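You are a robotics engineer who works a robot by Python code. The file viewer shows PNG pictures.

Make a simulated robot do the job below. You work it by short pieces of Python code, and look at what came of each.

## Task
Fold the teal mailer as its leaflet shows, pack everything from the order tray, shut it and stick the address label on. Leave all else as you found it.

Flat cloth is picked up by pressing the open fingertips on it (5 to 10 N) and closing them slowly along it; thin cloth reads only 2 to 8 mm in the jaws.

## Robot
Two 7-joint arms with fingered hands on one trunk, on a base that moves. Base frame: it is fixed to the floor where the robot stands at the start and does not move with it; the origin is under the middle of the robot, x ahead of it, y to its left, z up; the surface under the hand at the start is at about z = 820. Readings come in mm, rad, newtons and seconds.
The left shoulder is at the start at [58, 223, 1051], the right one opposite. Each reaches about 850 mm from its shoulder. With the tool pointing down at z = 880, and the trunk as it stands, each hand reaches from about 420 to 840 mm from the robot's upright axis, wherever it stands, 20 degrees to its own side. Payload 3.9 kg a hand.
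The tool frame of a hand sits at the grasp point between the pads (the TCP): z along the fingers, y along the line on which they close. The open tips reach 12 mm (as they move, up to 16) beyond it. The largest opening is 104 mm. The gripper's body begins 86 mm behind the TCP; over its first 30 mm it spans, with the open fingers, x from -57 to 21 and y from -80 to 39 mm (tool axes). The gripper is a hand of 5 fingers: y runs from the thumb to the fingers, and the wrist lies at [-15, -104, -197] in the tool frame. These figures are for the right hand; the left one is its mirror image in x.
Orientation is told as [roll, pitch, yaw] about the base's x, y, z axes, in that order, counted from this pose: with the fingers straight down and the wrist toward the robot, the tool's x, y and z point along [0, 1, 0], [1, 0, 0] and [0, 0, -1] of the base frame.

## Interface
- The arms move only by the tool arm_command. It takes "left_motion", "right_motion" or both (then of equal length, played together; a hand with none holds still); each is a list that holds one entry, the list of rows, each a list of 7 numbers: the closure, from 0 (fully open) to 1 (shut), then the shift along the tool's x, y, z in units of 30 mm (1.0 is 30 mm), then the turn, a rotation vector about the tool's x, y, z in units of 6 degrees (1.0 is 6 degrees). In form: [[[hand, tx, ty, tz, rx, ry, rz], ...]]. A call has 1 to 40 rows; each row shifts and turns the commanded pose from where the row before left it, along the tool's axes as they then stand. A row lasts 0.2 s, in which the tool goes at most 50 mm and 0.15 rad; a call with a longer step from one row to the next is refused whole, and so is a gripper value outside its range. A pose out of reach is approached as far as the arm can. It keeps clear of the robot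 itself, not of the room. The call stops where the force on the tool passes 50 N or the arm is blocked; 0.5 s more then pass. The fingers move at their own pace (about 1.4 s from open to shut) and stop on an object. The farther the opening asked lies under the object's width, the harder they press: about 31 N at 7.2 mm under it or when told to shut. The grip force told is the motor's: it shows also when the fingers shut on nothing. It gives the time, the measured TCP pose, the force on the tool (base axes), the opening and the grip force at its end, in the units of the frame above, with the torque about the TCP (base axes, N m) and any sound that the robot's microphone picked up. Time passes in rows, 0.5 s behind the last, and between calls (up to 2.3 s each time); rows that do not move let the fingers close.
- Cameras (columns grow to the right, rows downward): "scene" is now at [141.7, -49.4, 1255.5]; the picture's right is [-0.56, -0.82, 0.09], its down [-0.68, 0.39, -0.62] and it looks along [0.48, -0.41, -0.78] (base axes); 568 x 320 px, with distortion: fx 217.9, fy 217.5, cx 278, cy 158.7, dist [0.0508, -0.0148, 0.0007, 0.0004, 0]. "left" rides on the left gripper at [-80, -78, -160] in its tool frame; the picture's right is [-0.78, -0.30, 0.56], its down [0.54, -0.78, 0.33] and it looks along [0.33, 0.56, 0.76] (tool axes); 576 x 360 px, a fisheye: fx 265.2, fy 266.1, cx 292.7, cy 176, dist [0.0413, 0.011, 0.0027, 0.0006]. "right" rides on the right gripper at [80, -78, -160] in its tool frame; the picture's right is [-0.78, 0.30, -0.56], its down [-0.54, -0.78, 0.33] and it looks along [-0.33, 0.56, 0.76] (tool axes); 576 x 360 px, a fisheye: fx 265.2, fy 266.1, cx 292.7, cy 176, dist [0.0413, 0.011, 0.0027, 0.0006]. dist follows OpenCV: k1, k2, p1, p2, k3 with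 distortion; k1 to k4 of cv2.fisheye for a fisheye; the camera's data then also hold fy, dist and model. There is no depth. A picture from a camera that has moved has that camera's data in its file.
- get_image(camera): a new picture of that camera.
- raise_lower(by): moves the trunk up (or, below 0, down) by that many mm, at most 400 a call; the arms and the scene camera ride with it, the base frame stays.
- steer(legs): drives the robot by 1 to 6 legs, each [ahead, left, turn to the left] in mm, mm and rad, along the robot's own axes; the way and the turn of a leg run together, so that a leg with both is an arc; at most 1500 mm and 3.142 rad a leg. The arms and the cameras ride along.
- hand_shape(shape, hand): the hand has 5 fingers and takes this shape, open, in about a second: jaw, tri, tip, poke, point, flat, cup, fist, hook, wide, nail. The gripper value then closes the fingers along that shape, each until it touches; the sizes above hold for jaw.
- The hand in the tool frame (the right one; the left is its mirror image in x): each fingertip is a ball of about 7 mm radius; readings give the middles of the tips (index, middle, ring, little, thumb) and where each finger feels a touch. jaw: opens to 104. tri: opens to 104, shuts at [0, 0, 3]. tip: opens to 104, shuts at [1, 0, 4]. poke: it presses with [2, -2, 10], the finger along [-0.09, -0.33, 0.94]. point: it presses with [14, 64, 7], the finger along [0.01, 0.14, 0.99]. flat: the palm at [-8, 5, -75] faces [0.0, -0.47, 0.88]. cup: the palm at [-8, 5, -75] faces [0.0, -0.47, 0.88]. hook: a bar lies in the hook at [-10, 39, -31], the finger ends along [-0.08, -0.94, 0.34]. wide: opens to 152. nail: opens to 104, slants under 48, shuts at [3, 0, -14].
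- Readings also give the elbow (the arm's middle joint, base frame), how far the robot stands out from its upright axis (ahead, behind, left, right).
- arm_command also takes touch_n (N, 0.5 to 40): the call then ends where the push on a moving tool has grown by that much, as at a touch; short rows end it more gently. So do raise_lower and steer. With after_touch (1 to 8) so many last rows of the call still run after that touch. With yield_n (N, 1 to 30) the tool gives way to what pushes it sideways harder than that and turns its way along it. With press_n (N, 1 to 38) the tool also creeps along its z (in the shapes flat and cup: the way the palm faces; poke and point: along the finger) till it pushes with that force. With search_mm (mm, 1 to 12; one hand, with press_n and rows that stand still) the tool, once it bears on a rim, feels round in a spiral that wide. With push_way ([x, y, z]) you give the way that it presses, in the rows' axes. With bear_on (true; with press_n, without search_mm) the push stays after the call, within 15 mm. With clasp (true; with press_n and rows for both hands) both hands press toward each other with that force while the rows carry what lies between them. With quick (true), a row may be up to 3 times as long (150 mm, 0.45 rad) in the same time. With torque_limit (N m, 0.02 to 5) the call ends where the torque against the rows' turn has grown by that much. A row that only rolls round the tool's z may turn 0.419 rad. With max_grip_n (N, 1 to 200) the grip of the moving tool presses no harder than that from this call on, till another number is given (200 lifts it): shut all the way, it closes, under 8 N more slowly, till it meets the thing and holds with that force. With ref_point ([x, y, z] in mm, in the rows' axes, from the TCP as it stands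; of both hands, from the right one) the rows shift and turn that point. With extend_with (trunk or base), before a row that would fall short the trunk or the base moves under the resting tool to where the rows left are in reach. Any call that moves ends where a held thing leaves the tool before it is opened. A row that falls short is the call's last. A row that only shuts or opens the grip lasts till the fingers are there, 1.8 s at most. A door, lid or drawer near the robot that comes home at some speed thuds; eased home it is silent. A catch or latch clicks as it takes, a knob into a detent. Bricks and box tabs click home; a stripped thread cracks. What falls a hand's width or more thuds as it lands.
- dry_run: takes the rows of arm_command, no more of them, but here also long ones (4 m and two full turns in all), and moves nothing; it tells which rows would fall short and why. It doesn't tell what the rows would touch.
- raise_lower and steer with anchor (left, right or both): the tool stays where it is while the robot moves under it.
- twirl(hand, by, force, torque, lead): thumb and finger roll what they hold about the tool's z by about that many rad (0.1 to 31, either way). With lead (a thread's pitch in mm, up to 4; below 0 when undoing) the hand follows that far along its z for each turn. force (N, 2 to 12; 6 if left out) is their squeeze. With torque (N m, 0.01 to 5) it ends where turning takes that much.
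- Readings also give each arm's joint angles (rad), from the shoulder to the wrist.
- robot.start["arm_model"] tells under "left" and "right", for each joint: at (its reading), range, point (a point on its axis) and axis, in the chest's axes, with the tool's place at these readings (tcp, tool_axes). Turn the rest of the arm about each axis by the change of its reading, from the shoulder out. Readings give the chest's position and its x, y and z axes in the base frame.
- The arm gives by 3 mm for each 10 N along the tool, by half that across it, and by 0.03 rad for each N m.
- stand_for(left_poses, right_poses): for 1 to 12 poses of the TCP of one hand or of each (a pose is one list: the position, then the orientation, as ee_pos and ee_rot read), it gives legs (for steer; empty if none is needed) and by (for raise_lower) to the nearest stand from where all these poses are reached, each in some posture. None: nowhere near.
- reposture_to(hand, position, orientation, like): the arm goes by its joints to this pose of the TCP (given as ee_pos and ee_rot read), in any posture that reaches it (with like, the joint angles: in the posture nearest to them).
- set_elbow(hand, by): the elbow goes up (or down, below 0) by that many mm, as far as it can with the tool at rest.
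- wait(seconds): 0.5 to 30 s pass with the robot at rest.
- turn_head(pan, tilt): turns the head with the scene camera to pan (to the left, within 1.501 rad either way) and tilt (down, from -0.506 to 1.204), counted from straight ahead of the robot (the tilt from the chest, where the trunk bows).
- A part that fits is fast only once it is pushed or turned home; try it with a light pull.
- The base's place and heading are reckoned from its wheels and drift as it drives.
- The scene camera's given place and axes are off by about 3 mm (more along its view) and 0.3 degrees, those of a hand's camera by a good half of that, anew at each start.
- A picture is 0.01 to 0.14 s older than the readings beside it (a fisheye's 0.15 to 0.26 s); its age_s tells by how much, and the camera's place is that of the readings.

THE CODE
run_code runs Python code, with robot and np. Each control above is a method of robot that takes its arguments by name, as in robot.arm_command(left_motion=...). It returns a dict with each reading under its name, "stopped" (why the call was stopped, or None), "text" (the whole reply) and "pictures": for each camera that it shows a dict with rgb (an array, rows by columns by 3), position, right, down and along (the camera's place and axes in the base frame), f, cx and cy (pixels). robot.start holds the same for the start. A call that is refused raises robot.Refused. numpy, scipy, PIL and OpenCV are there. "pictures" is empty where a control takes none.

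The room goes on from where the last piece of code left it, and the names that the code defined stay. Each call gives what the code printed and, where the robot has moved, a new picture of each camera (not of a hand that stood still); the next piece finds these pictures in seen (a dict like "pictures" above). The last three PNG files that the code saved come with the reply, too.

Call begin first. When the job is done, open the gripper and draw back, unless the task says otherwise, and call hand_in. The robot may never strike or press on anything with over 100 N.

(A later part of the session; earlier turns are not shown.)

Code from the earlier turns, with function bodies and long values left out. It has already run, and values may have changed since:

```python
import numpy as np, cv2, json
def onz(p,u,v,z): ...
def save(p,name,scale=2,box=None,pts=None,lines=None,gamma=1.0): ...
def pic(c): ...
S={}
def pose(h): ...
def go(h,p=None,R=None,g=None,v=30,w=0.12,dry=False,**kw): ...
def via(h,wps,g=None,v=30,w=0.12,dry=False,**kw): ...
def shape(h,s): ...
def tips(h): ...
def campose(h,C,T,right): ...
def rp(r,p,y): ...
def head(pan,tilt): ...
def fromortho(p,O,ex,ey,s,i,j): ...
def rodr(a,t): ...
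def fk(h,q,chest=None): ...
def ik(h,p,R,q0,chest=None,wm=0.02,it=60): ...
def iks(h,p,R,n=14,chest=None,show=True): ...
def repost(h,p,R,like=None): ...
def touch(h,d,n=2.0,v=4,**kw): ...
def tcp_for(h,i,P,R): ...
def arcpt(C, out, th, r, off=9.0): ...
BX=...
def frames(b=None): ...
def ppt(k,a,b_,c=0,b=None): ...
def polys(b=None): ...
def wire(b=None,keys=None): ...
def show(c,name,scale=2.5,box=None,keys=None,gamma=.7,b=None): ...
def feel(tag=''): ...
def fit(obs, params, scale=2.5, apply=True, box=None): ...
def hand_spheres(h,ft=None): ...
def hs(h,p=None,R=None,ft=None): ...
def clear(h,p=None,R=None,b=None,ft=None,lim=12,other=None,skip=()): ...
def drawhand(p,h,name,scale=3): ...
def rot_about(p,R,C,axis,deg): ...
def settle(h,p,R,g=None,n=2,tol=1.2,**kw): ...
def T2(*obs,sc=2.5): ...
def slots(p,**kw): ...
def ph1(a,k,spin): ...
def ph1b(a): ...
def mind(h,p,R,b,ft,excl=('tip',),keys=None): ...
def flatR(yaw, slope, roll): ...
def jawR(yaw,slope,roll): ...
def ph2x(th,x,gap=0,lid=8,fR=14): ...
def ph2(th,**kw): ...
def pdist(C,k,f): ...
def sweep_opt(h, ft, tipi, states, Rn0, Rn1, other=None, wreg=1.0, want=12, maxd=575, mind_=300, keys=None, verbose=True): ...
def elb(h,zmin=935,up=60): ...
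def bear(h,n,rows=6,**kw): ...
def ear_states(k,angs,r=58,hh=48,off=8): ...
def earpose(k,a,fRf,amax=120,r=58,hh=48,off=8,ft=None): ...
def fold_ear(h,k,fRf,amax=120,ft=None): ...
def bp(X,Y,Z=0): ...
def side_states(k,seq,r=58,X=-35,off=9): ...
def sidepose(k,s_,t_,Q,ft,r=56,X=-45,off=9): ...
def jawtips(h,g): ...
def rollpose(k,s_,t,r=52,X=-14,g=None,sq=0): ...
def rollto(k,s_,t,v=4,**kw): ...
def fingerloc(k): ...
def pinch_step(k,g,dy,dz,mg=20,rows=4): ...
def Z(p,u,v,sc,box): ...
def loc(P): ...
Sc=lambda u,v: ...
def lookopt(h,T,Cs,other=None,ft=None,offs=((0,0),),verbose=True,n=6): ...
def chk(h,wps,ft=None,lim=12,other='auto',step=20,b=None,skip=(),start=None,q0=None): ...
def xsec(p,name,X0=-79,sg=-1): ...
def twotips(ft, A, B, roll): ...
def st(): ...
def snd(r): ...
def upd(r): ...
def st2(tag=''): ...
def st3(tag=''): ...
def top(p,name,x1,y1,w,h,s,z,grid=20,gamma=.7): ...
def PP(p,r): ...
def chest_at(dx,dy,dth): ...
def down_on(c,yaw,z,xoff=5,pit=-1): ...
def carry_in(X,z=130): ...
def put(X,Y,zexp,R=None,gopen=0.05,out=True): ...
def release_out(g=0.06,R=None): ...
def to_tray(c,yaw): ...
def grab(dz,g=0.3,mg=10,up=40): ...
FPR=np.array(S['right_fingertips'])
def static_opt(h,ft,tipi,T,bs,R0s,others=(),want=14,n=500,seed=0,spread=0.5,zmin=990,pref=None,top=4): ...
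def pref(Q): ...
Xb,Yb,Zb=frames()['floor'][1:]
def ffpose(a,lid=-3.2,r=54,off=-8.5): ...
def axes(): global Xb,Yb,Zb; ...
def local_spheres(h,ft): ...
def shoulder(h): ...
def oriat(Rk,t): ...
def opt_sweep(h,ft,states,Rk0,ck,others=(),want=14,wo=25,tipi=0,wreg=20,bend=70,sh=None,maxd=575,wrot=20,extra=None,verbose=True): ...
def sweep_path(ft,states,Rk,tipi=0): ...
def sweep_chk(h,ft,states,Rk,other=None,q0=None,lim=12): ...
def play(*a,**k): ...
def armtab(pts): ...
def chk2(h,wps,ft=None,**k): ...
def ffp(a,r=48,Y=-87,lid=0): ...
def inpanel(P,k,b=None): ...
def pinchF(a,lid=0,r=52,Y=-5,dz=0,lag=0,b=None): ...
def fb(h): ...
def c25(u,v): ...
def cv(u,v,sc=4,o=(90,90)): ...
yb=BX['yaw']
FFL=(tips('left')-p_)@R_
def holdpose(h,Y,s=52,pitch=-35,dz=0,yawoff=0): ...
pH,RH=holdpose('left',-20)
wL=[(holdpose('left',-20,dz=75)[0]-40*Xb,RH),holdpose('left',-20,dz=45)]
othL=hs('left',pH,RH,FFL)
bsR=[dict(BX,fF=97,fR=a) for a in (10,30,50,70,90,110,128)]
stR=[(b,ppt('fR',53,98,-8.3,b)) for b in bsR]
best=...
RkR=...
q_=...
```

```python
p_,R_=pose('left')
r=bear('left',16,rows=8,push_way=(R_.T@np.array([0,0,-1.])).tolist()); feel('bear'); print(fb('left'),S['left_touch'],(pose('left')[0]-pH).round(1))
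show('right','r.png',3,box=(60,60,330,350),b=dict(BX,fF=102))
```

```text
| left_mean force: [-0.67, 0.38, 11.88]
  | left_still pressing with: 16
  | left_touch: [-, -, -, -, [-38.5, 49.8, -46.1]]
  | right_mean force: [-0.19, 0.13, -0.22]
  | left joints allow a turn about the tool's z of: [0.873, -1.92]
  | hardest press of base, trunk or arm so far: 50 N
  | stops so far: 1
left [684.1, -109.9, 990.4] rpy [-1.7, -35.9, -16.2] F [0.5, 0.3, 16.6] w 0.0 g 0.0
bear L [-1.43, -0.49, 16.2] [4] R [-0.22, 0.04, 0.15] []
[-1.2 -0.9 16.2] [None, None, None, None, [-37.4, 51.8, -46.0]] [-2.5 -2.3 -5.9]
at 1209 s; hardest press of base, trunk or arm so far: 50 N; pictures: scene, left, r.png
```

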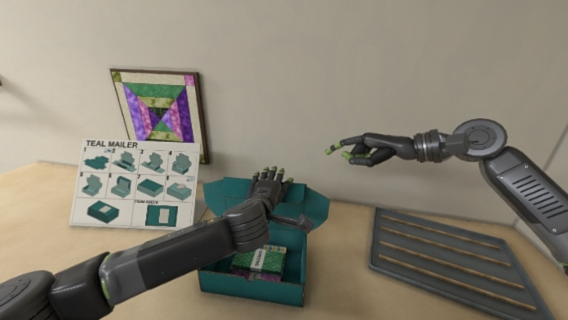

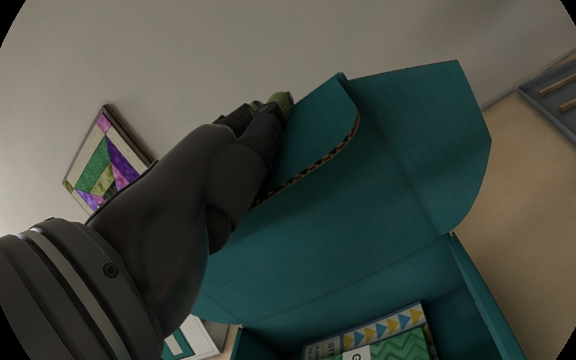

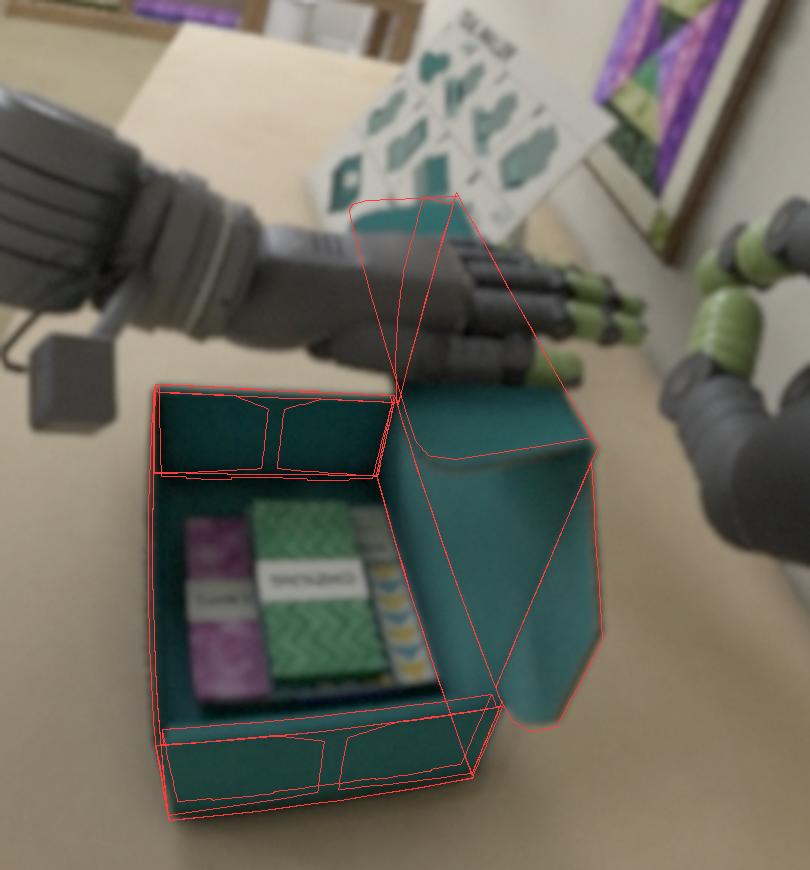

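```python
BX.update(fF=107,lid=0)
def sfp(a,r=53,aa=93):
    b=dict(BX,fR=a); R=oriat(RkR,np.clip((a-10)/118,0,1)); return ppt('fR',r,aa,-8.3,b)-R@FPR[0],R
ps0,Rs0=sfp(10)
wR=[(ps0+30*Xb-55*Yb+70*Zb,Rs0),(ps0+22*Xb-10*Yb,Rs0),(ps0+12*Xb,Rs0)]
chk2('right',wR,FPR,lim=10,other=hs('left',ft=FFL))
for a in (110,128): print(clear('right',*sfp(a),dict(BX,fR=a),FPR,20,hs('left',ft=FFL)))
r=via('right',wR,v=18); feel('x'); print(S['right_elbow'])
show('right','r.png',2); show('left','l.png',2)
```

```text
n 12 ik worst 0.0 margin 0.68 elbow zmin 1015 end elbow [ 268. -509. 1015.]
   arm-table clearance min 144
fF:f0 20 | fR:tip0 0,f0 7
fF:f0 11 | fR:tip0 0,f0 6 | other:f0-thumb 31
  | left_still pressing with: 16
  | left_touch: [-, -, -, -, [-35.6, 50.4, -44.8]]
  | right joints allow a turn about the tool's z of: [3.142, -1.396]
  | hardest press of base, trunk or arm so far: 50 N
  | stops so far: 1
right [625.0, -291.9, 971.0] rpy [19.1, -16.0, 34.4] F [-0.1, -0.3, 0.1] w 95.9 g 0.1
x L [-0.78, -1.21, 16.02] [4] R [-0.06, -0.03, 0.0] []
[267.3, -512.5, 1023.8]
at 1213 s; hardest press of base, trunk or arm so far: 50 N; pictures: scene, right, r.png, l.png
```

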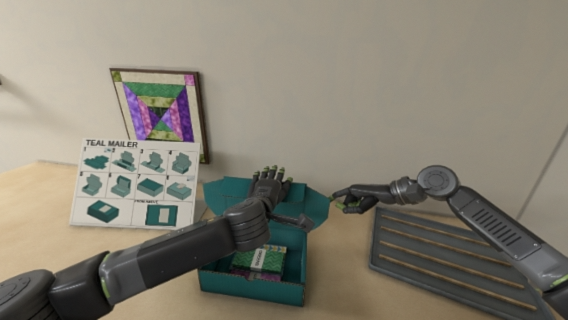

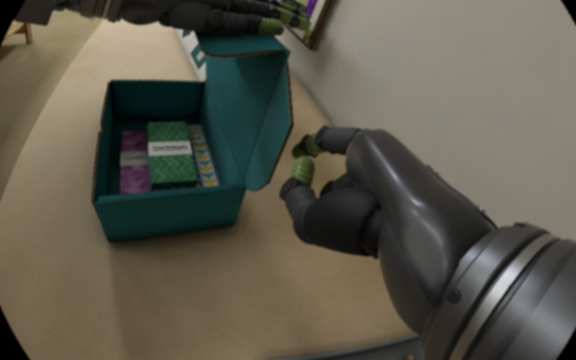

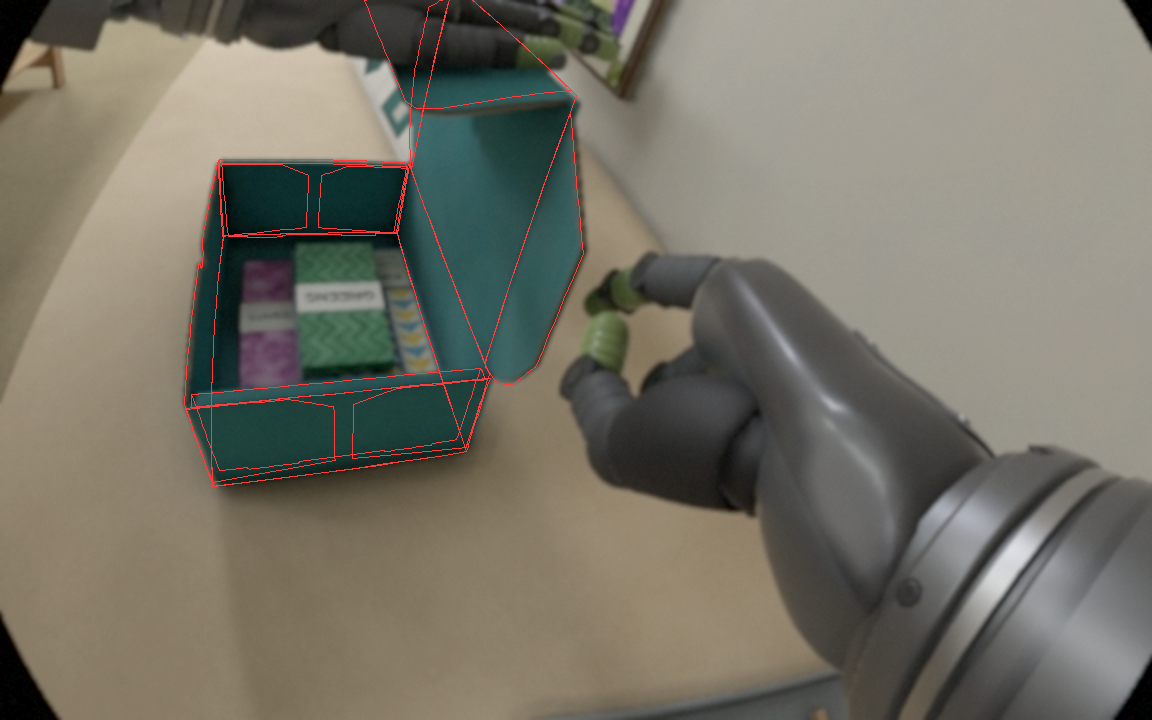

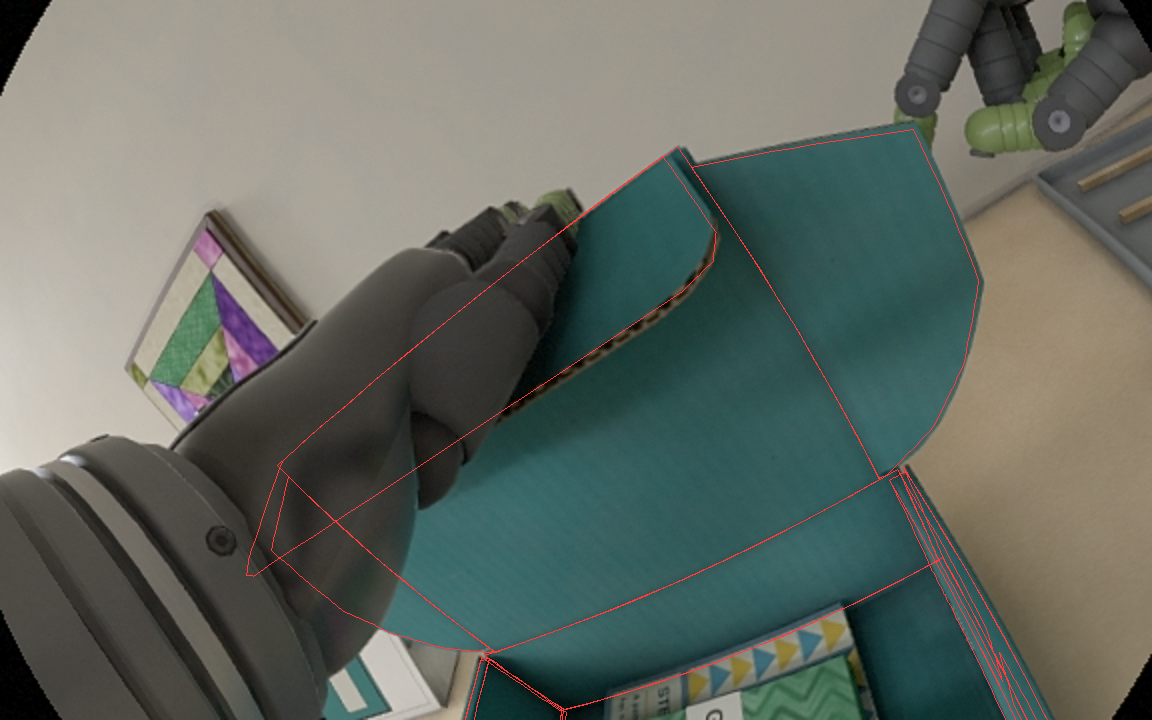

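```python
r=go('right',*sfp(14,r=50),v=5,quiet=True); print(fb('right'))
for a in (40,70):
    r=via('right',[sfp(a-15,r=51),sfp(a,r=52)],v=5,quiet=True); feel(a); print(fb('right'),fb('left'),S['right_touch'])
show('right','r.png',2,b=dict(BX,fR=a)); show('left','l.png',2,b=dict(BX,fR=a))
```

```text
[-0. -0.  0.]
40 L [-1.93, -0.74, 15.2] [4] R [2.3, -1.52, 0.5] [0]
[ 2.6 -0.8  0.5] [-1.6 -1.3 15.2] [[19.1, 65.6, 4.5], None, None, None, None]
70 L [-1.96, -1.97, 14.77] [4] R [0.11, -1.81, -0.44] [0]
[ 0.6 -1.7 -0.4] [-1.3 -2.5 14.8] [[18.8, 68.4, 5.4], None, None, None, None]
at 1218 s; hardest press of base, trunk or arm so far: 50 N; pictures: scene, right, r.png, l.png
```

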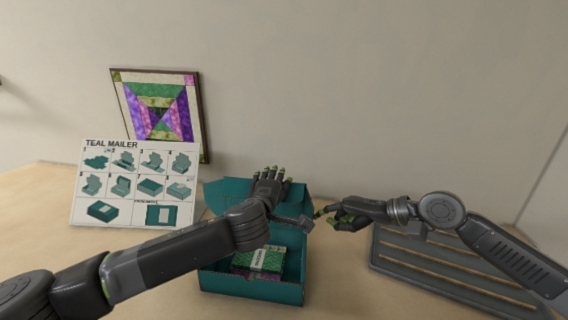

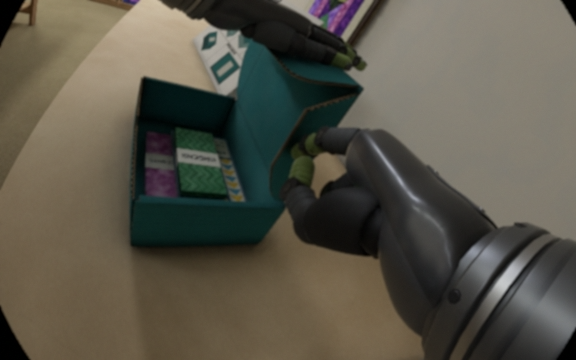

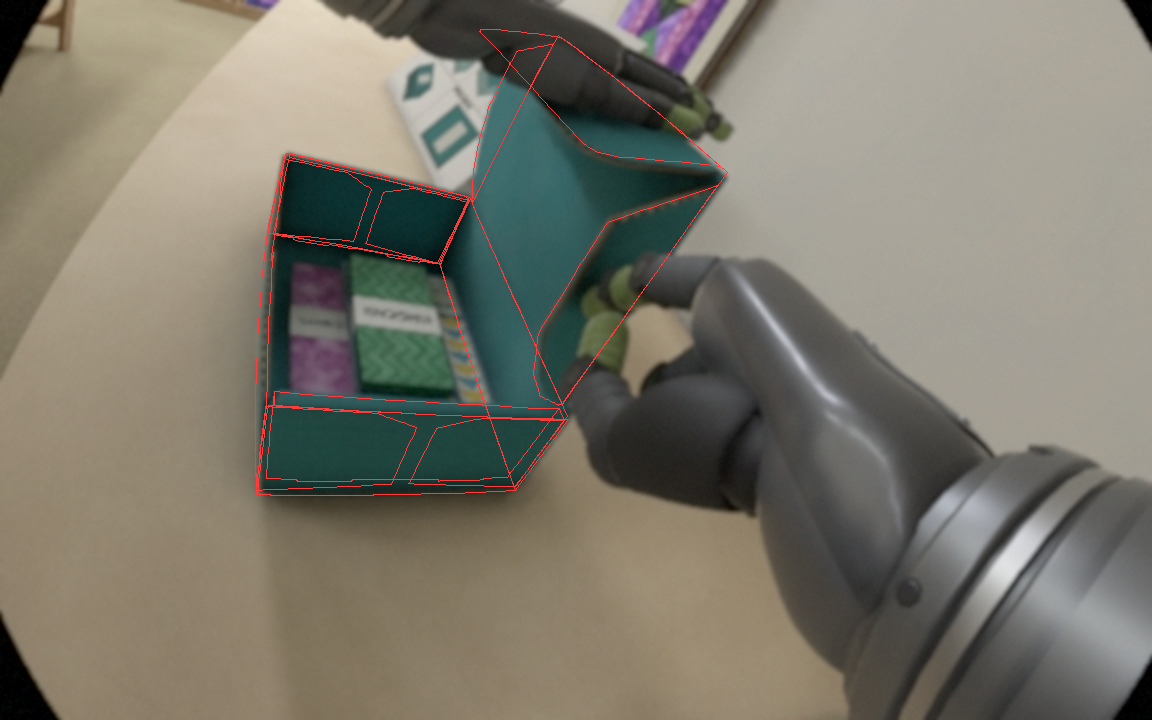

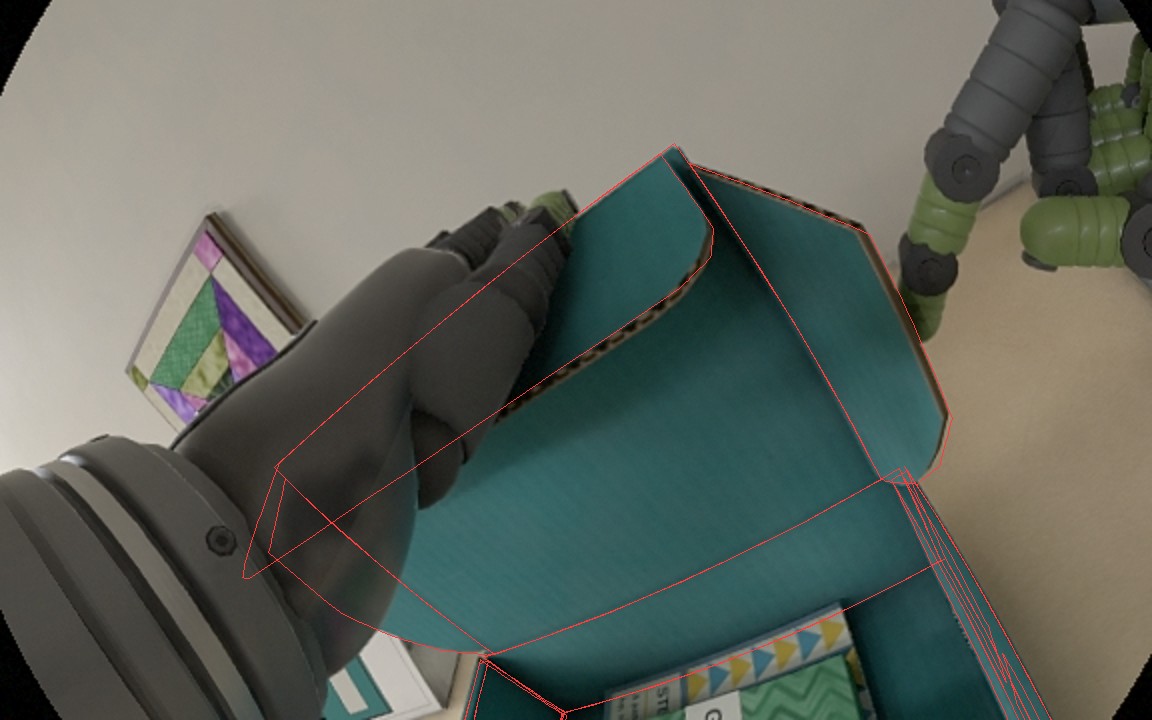

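```python
r=via('right',[sfp(85),sfp(100),sfp(110),sfp(119)],v=5,quiet=True); feel(119); print(fb('right'),fb('left'))
show('left','l0.png',2,b=dict(BX,fR=119))
r=via('right',[sfp(105),sfp(90),sfp(75),sfp(60)],v=6,quiet=True); feel(60)
PL_=pic('left'); PR_=pic('right')
show(PL_,'l.png',2,b=dict(BX,fR=87)); show(PR_,'r.png',2,b=dict(BX,fR=87))
```

```text
119 L [-0.75, -1.98, 15.31] [4] R [-0.61, -1.7, -0.02] [0]
[-0.1 -1.8 -0. ] [-0.1 -2.1 15.3]
60 L [-1.08, -3.22, 14.68] [4] R [0.08, 0.0, -0.01] []
at 1225 s; hardest press of base, trunk or arm so far: 50 N; pictures: scene, right, l0.png, l.png, r.png
```

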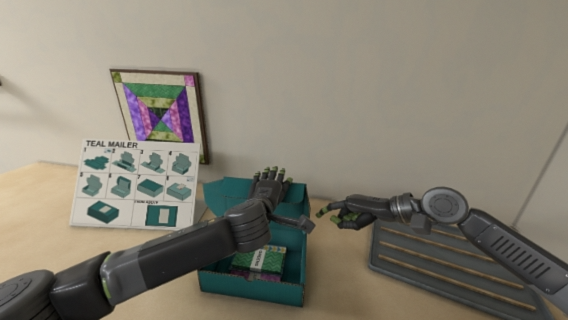

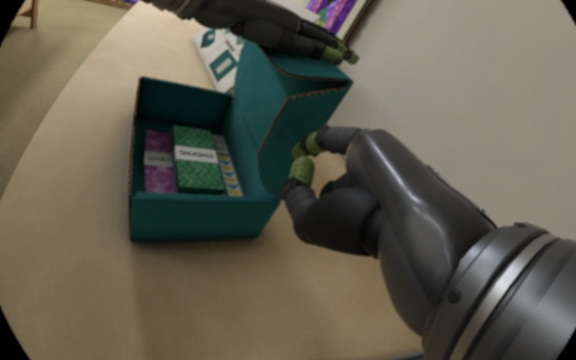

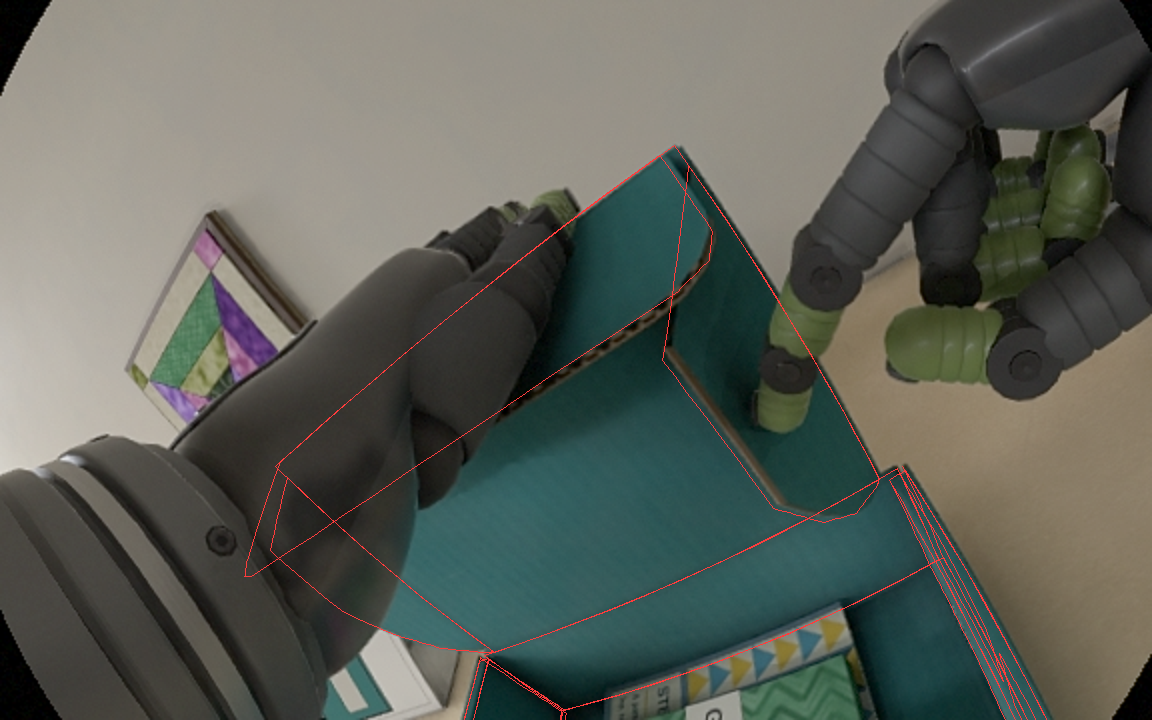

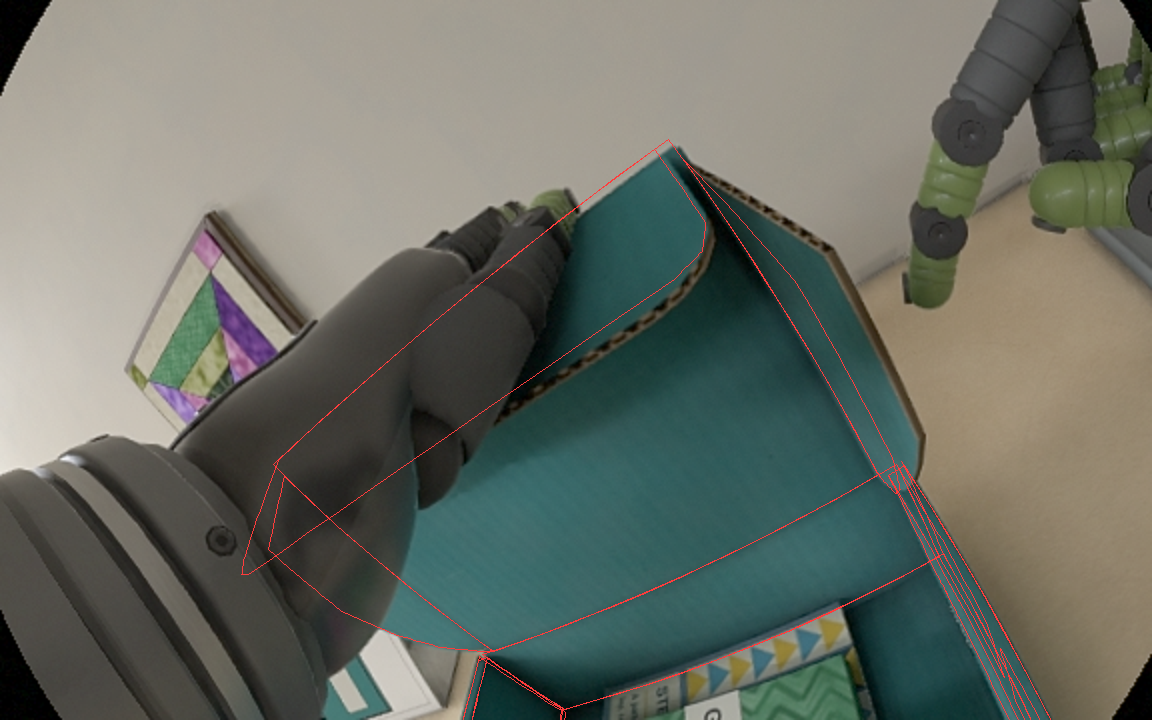

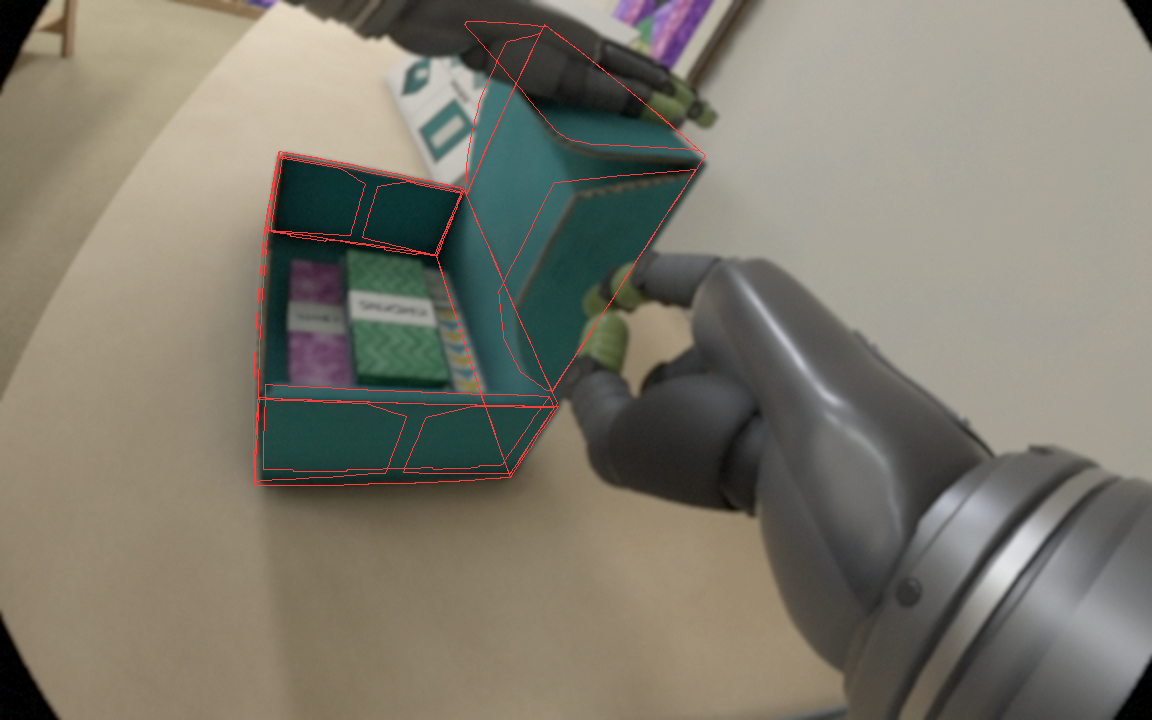

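```python
r=via('right',[sfp(75),sfp(90),sfp(105),sfp(118,aa=91),sfp(129,aa=90)],v=6,quiet=True); feel(129); print(fb('right'),fb('left'),S['right_touch'])
show('left','l0.png',2,b=dict(BX,fR=127))
r=via('right',[sfp(115,aa=91),sfp(100),sfp(85),sfp(65)],v=6,quiet=True); feel(65)
PL_=pic('left')
show(PL_,'l.png',2,b=dict(BX,fR=87))
```

```text
129 L [-0.36, -2.38, 16.06] [4] R [-1.39, -1.03, 0.02] [0]
[-1.  -1.4  0. ] [ 0.3 -2.4 16.1] [[10.7, 68.6, 5.6], None, None, None, None]
65 L [-0.39, -1.54, 15.72] [4] R [-0.07, -0.12, 0.02] []
at 1232 s; hardest press of base, trunk or arm so far: 50 N; pictures: scene, right, l0.png, l.png
```

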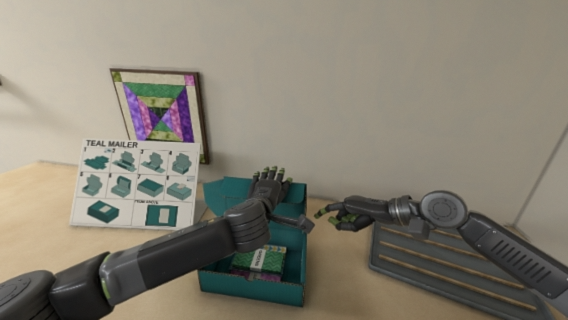

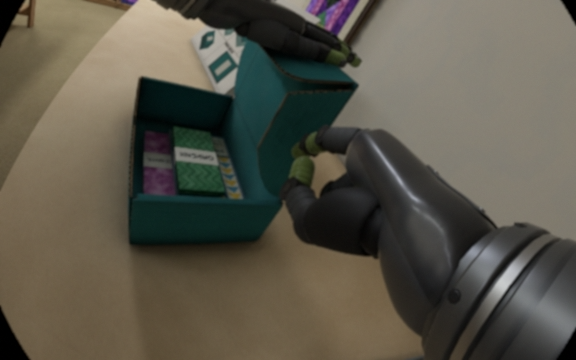

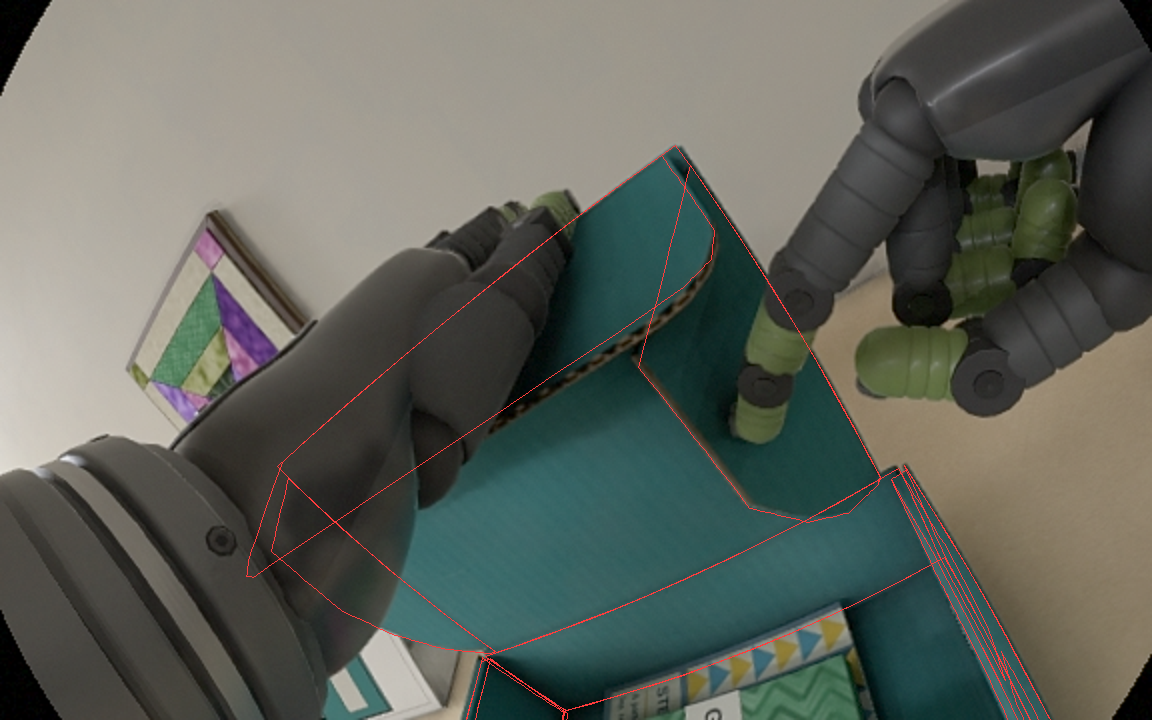

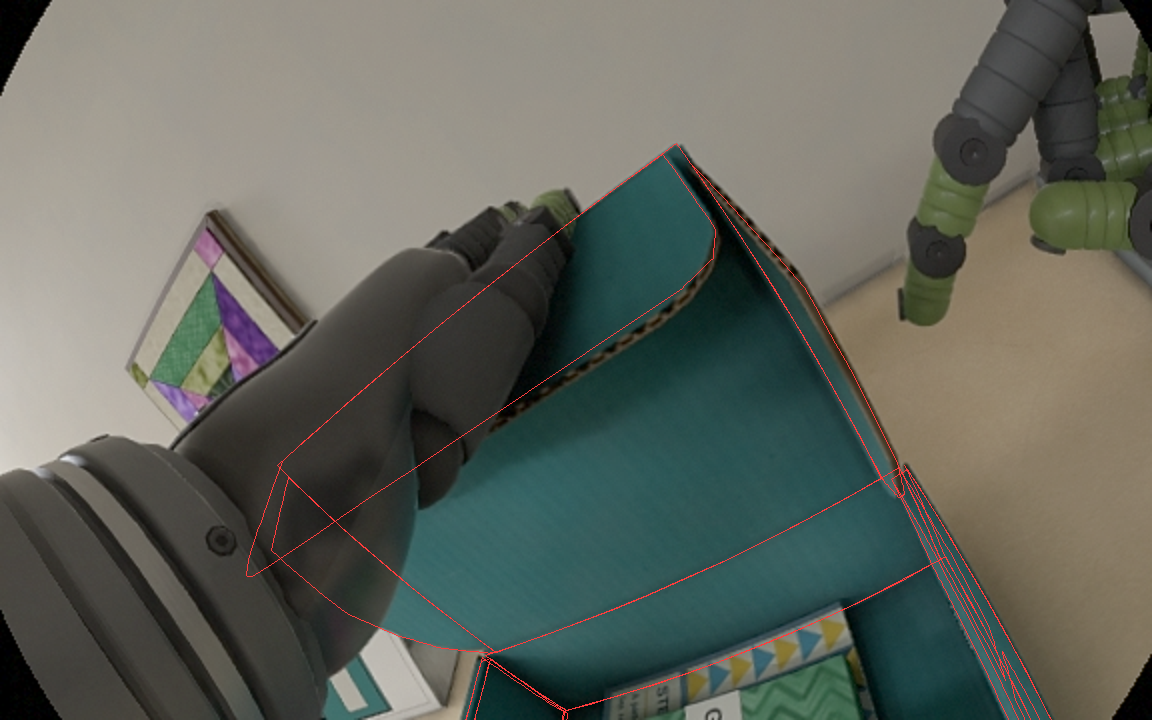

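```python
BX.update(fR=87)
pr,Rq=pose('right')
r=go('right',pr-50*Yb-30*Xb+90*Zb,Rq,v=18,quiet=True)
pl,Rl=pose('left')
r=go('left',pl+np.array([0,0,22.]),Rl,v=4,quiet=True); feel('up')
r=go('left',pl+np.array([0,0,75.]),Rl,v=10,quiet=True); feel('up2')
BX.update(fF=78)
r=go('left',pl+np.array([0,0,110.])-170*Xb+90*Yb,Rl,v=25)
head(0.35,1.1); a_=pic('scene'); save(a_,'s1.png',2,gamma=0.7)
head(1.2,0.9); a_=pic('scene'); save(a_,'s2.png',2,gamma=0.7)
head(-0.6,1.1); a_=pic('scene'); save(a_,'s3.png',2,gamma=0.7)
```

```text
up L [-0.1, -0.31, -0.03] [] R [-0.13, 0.24, 0.07] []
up2 L [-0.15, 0.46, -0.02] [] R [-0.47, -0.27, -0.1] []
  | left joints allow a turn about the tool's z of: [4.189, -1.745]
  | hardest press of base, trunk or arm so far: 50 N
  | stops so far: 1
left [547.4, 26.0, 1097.0] rpy [-0.7, -36.3, -16.8] F [-0.5, -0.3, -0.2] w 0.0 g 0.0
at 1246 s; hardest press of base, trunk or arm so far: 50 N; pictures: scene, right, left, s1.png, s2.png, s3.png
```

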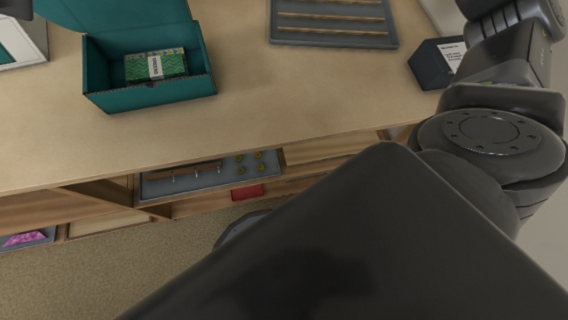

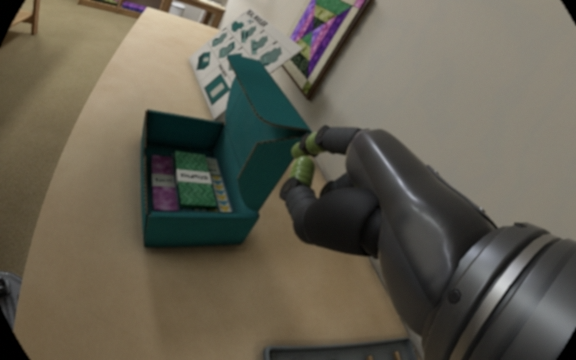

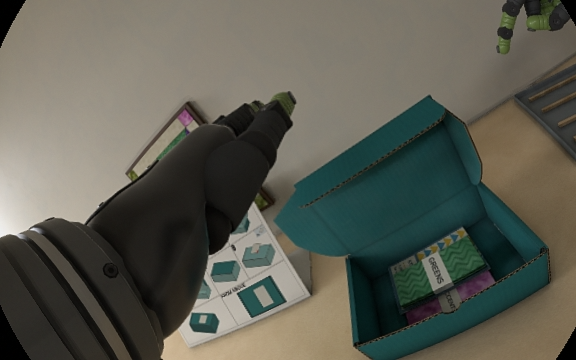

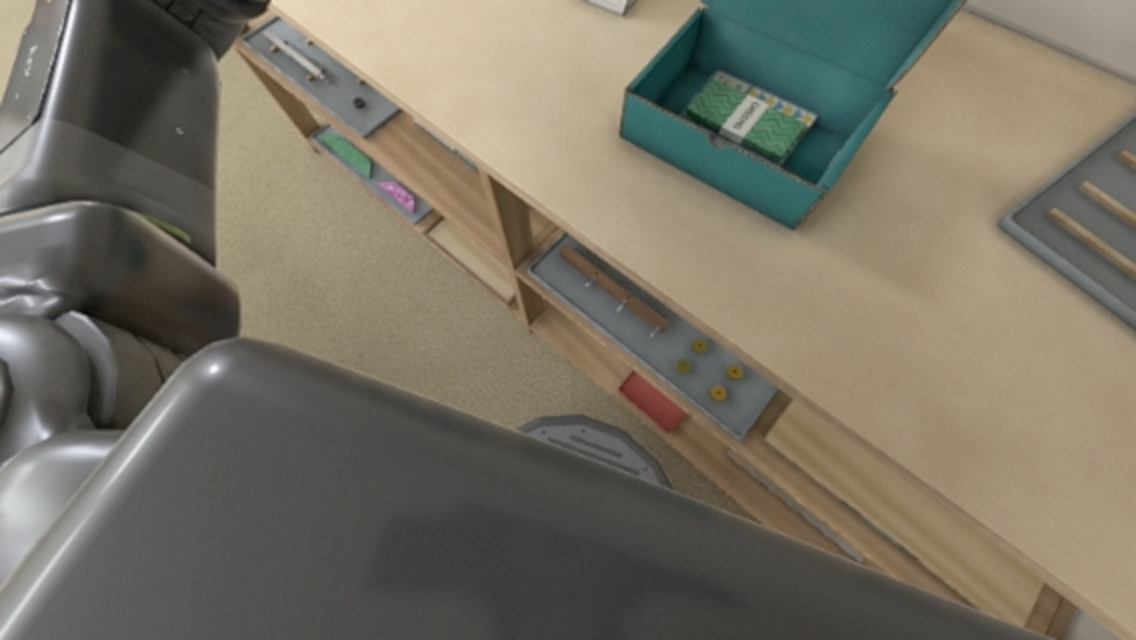

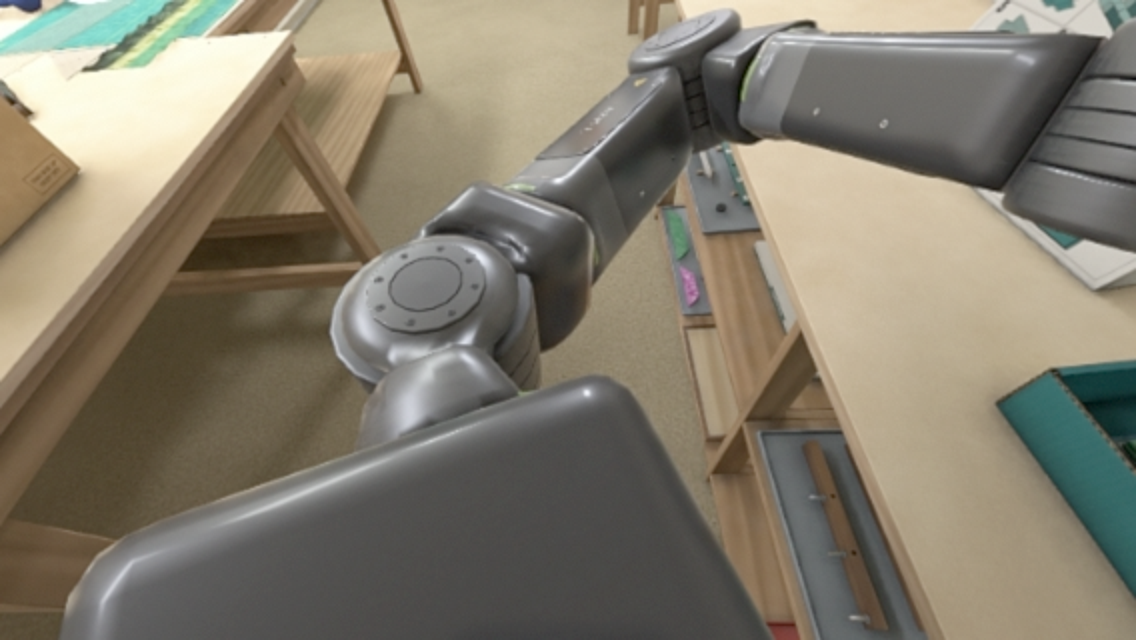

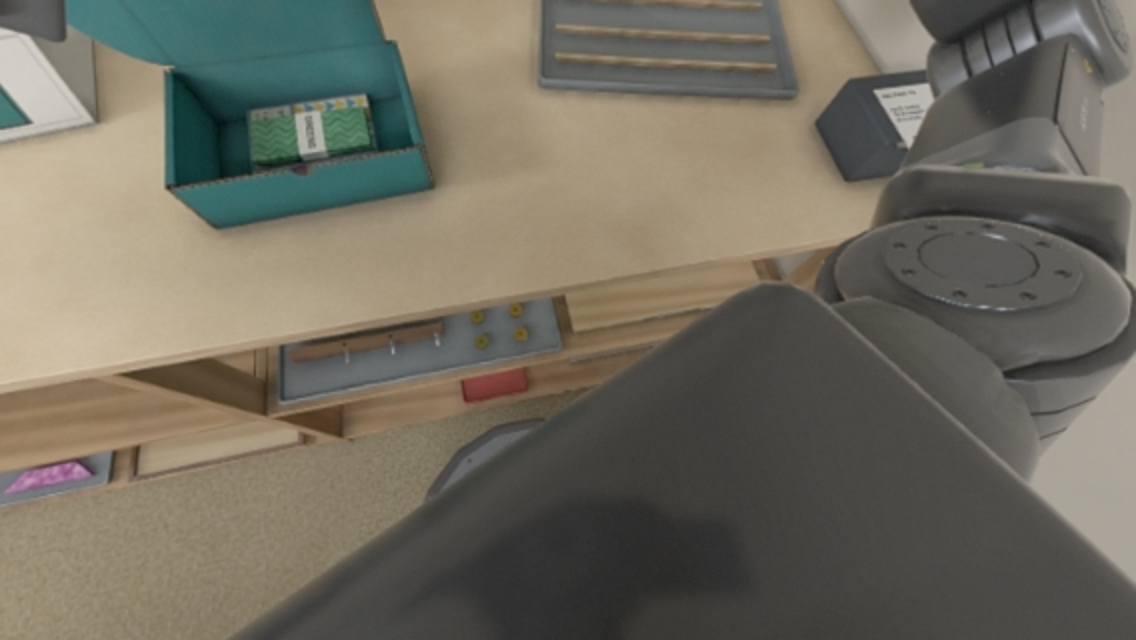

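```python
head(1.2,0.9); a_=pic('scene')
for z_ in (800,900):
    print(z_,[onz(a_,u/2,v/2,z_).round() for u,v in ((0,385),(150,210),(290,35))])
print('leg foot',onz(a_,385/2,262/2,100).round(),onz(a_,418/2,93/2,0).round())
head(0.0,0.35); PS_=pic('scene'); PL_=pic('left'); PR_=pic('right')
save(PS_,'s.png',2.5); save(PL_,'l.png',2.5); save(PR_,'r.png',2.5)
```

```text
800 [array([-569.,  642.,  800.]), array([-424.,  996.,  800.]), array([-144., 1745.,  800.])]
900 [array([-433.,  524.,  900.]), array([-316.,  807.,  900.]), array([ -92., 1408.,  900.])]
leg foot [-193. 1463.  100.] [ 188. 2979.    0.]
at 1250 s; hardest press of base, trunk or arm so far: 50 N; pictures: scene, s.png, l.png, r.png
```

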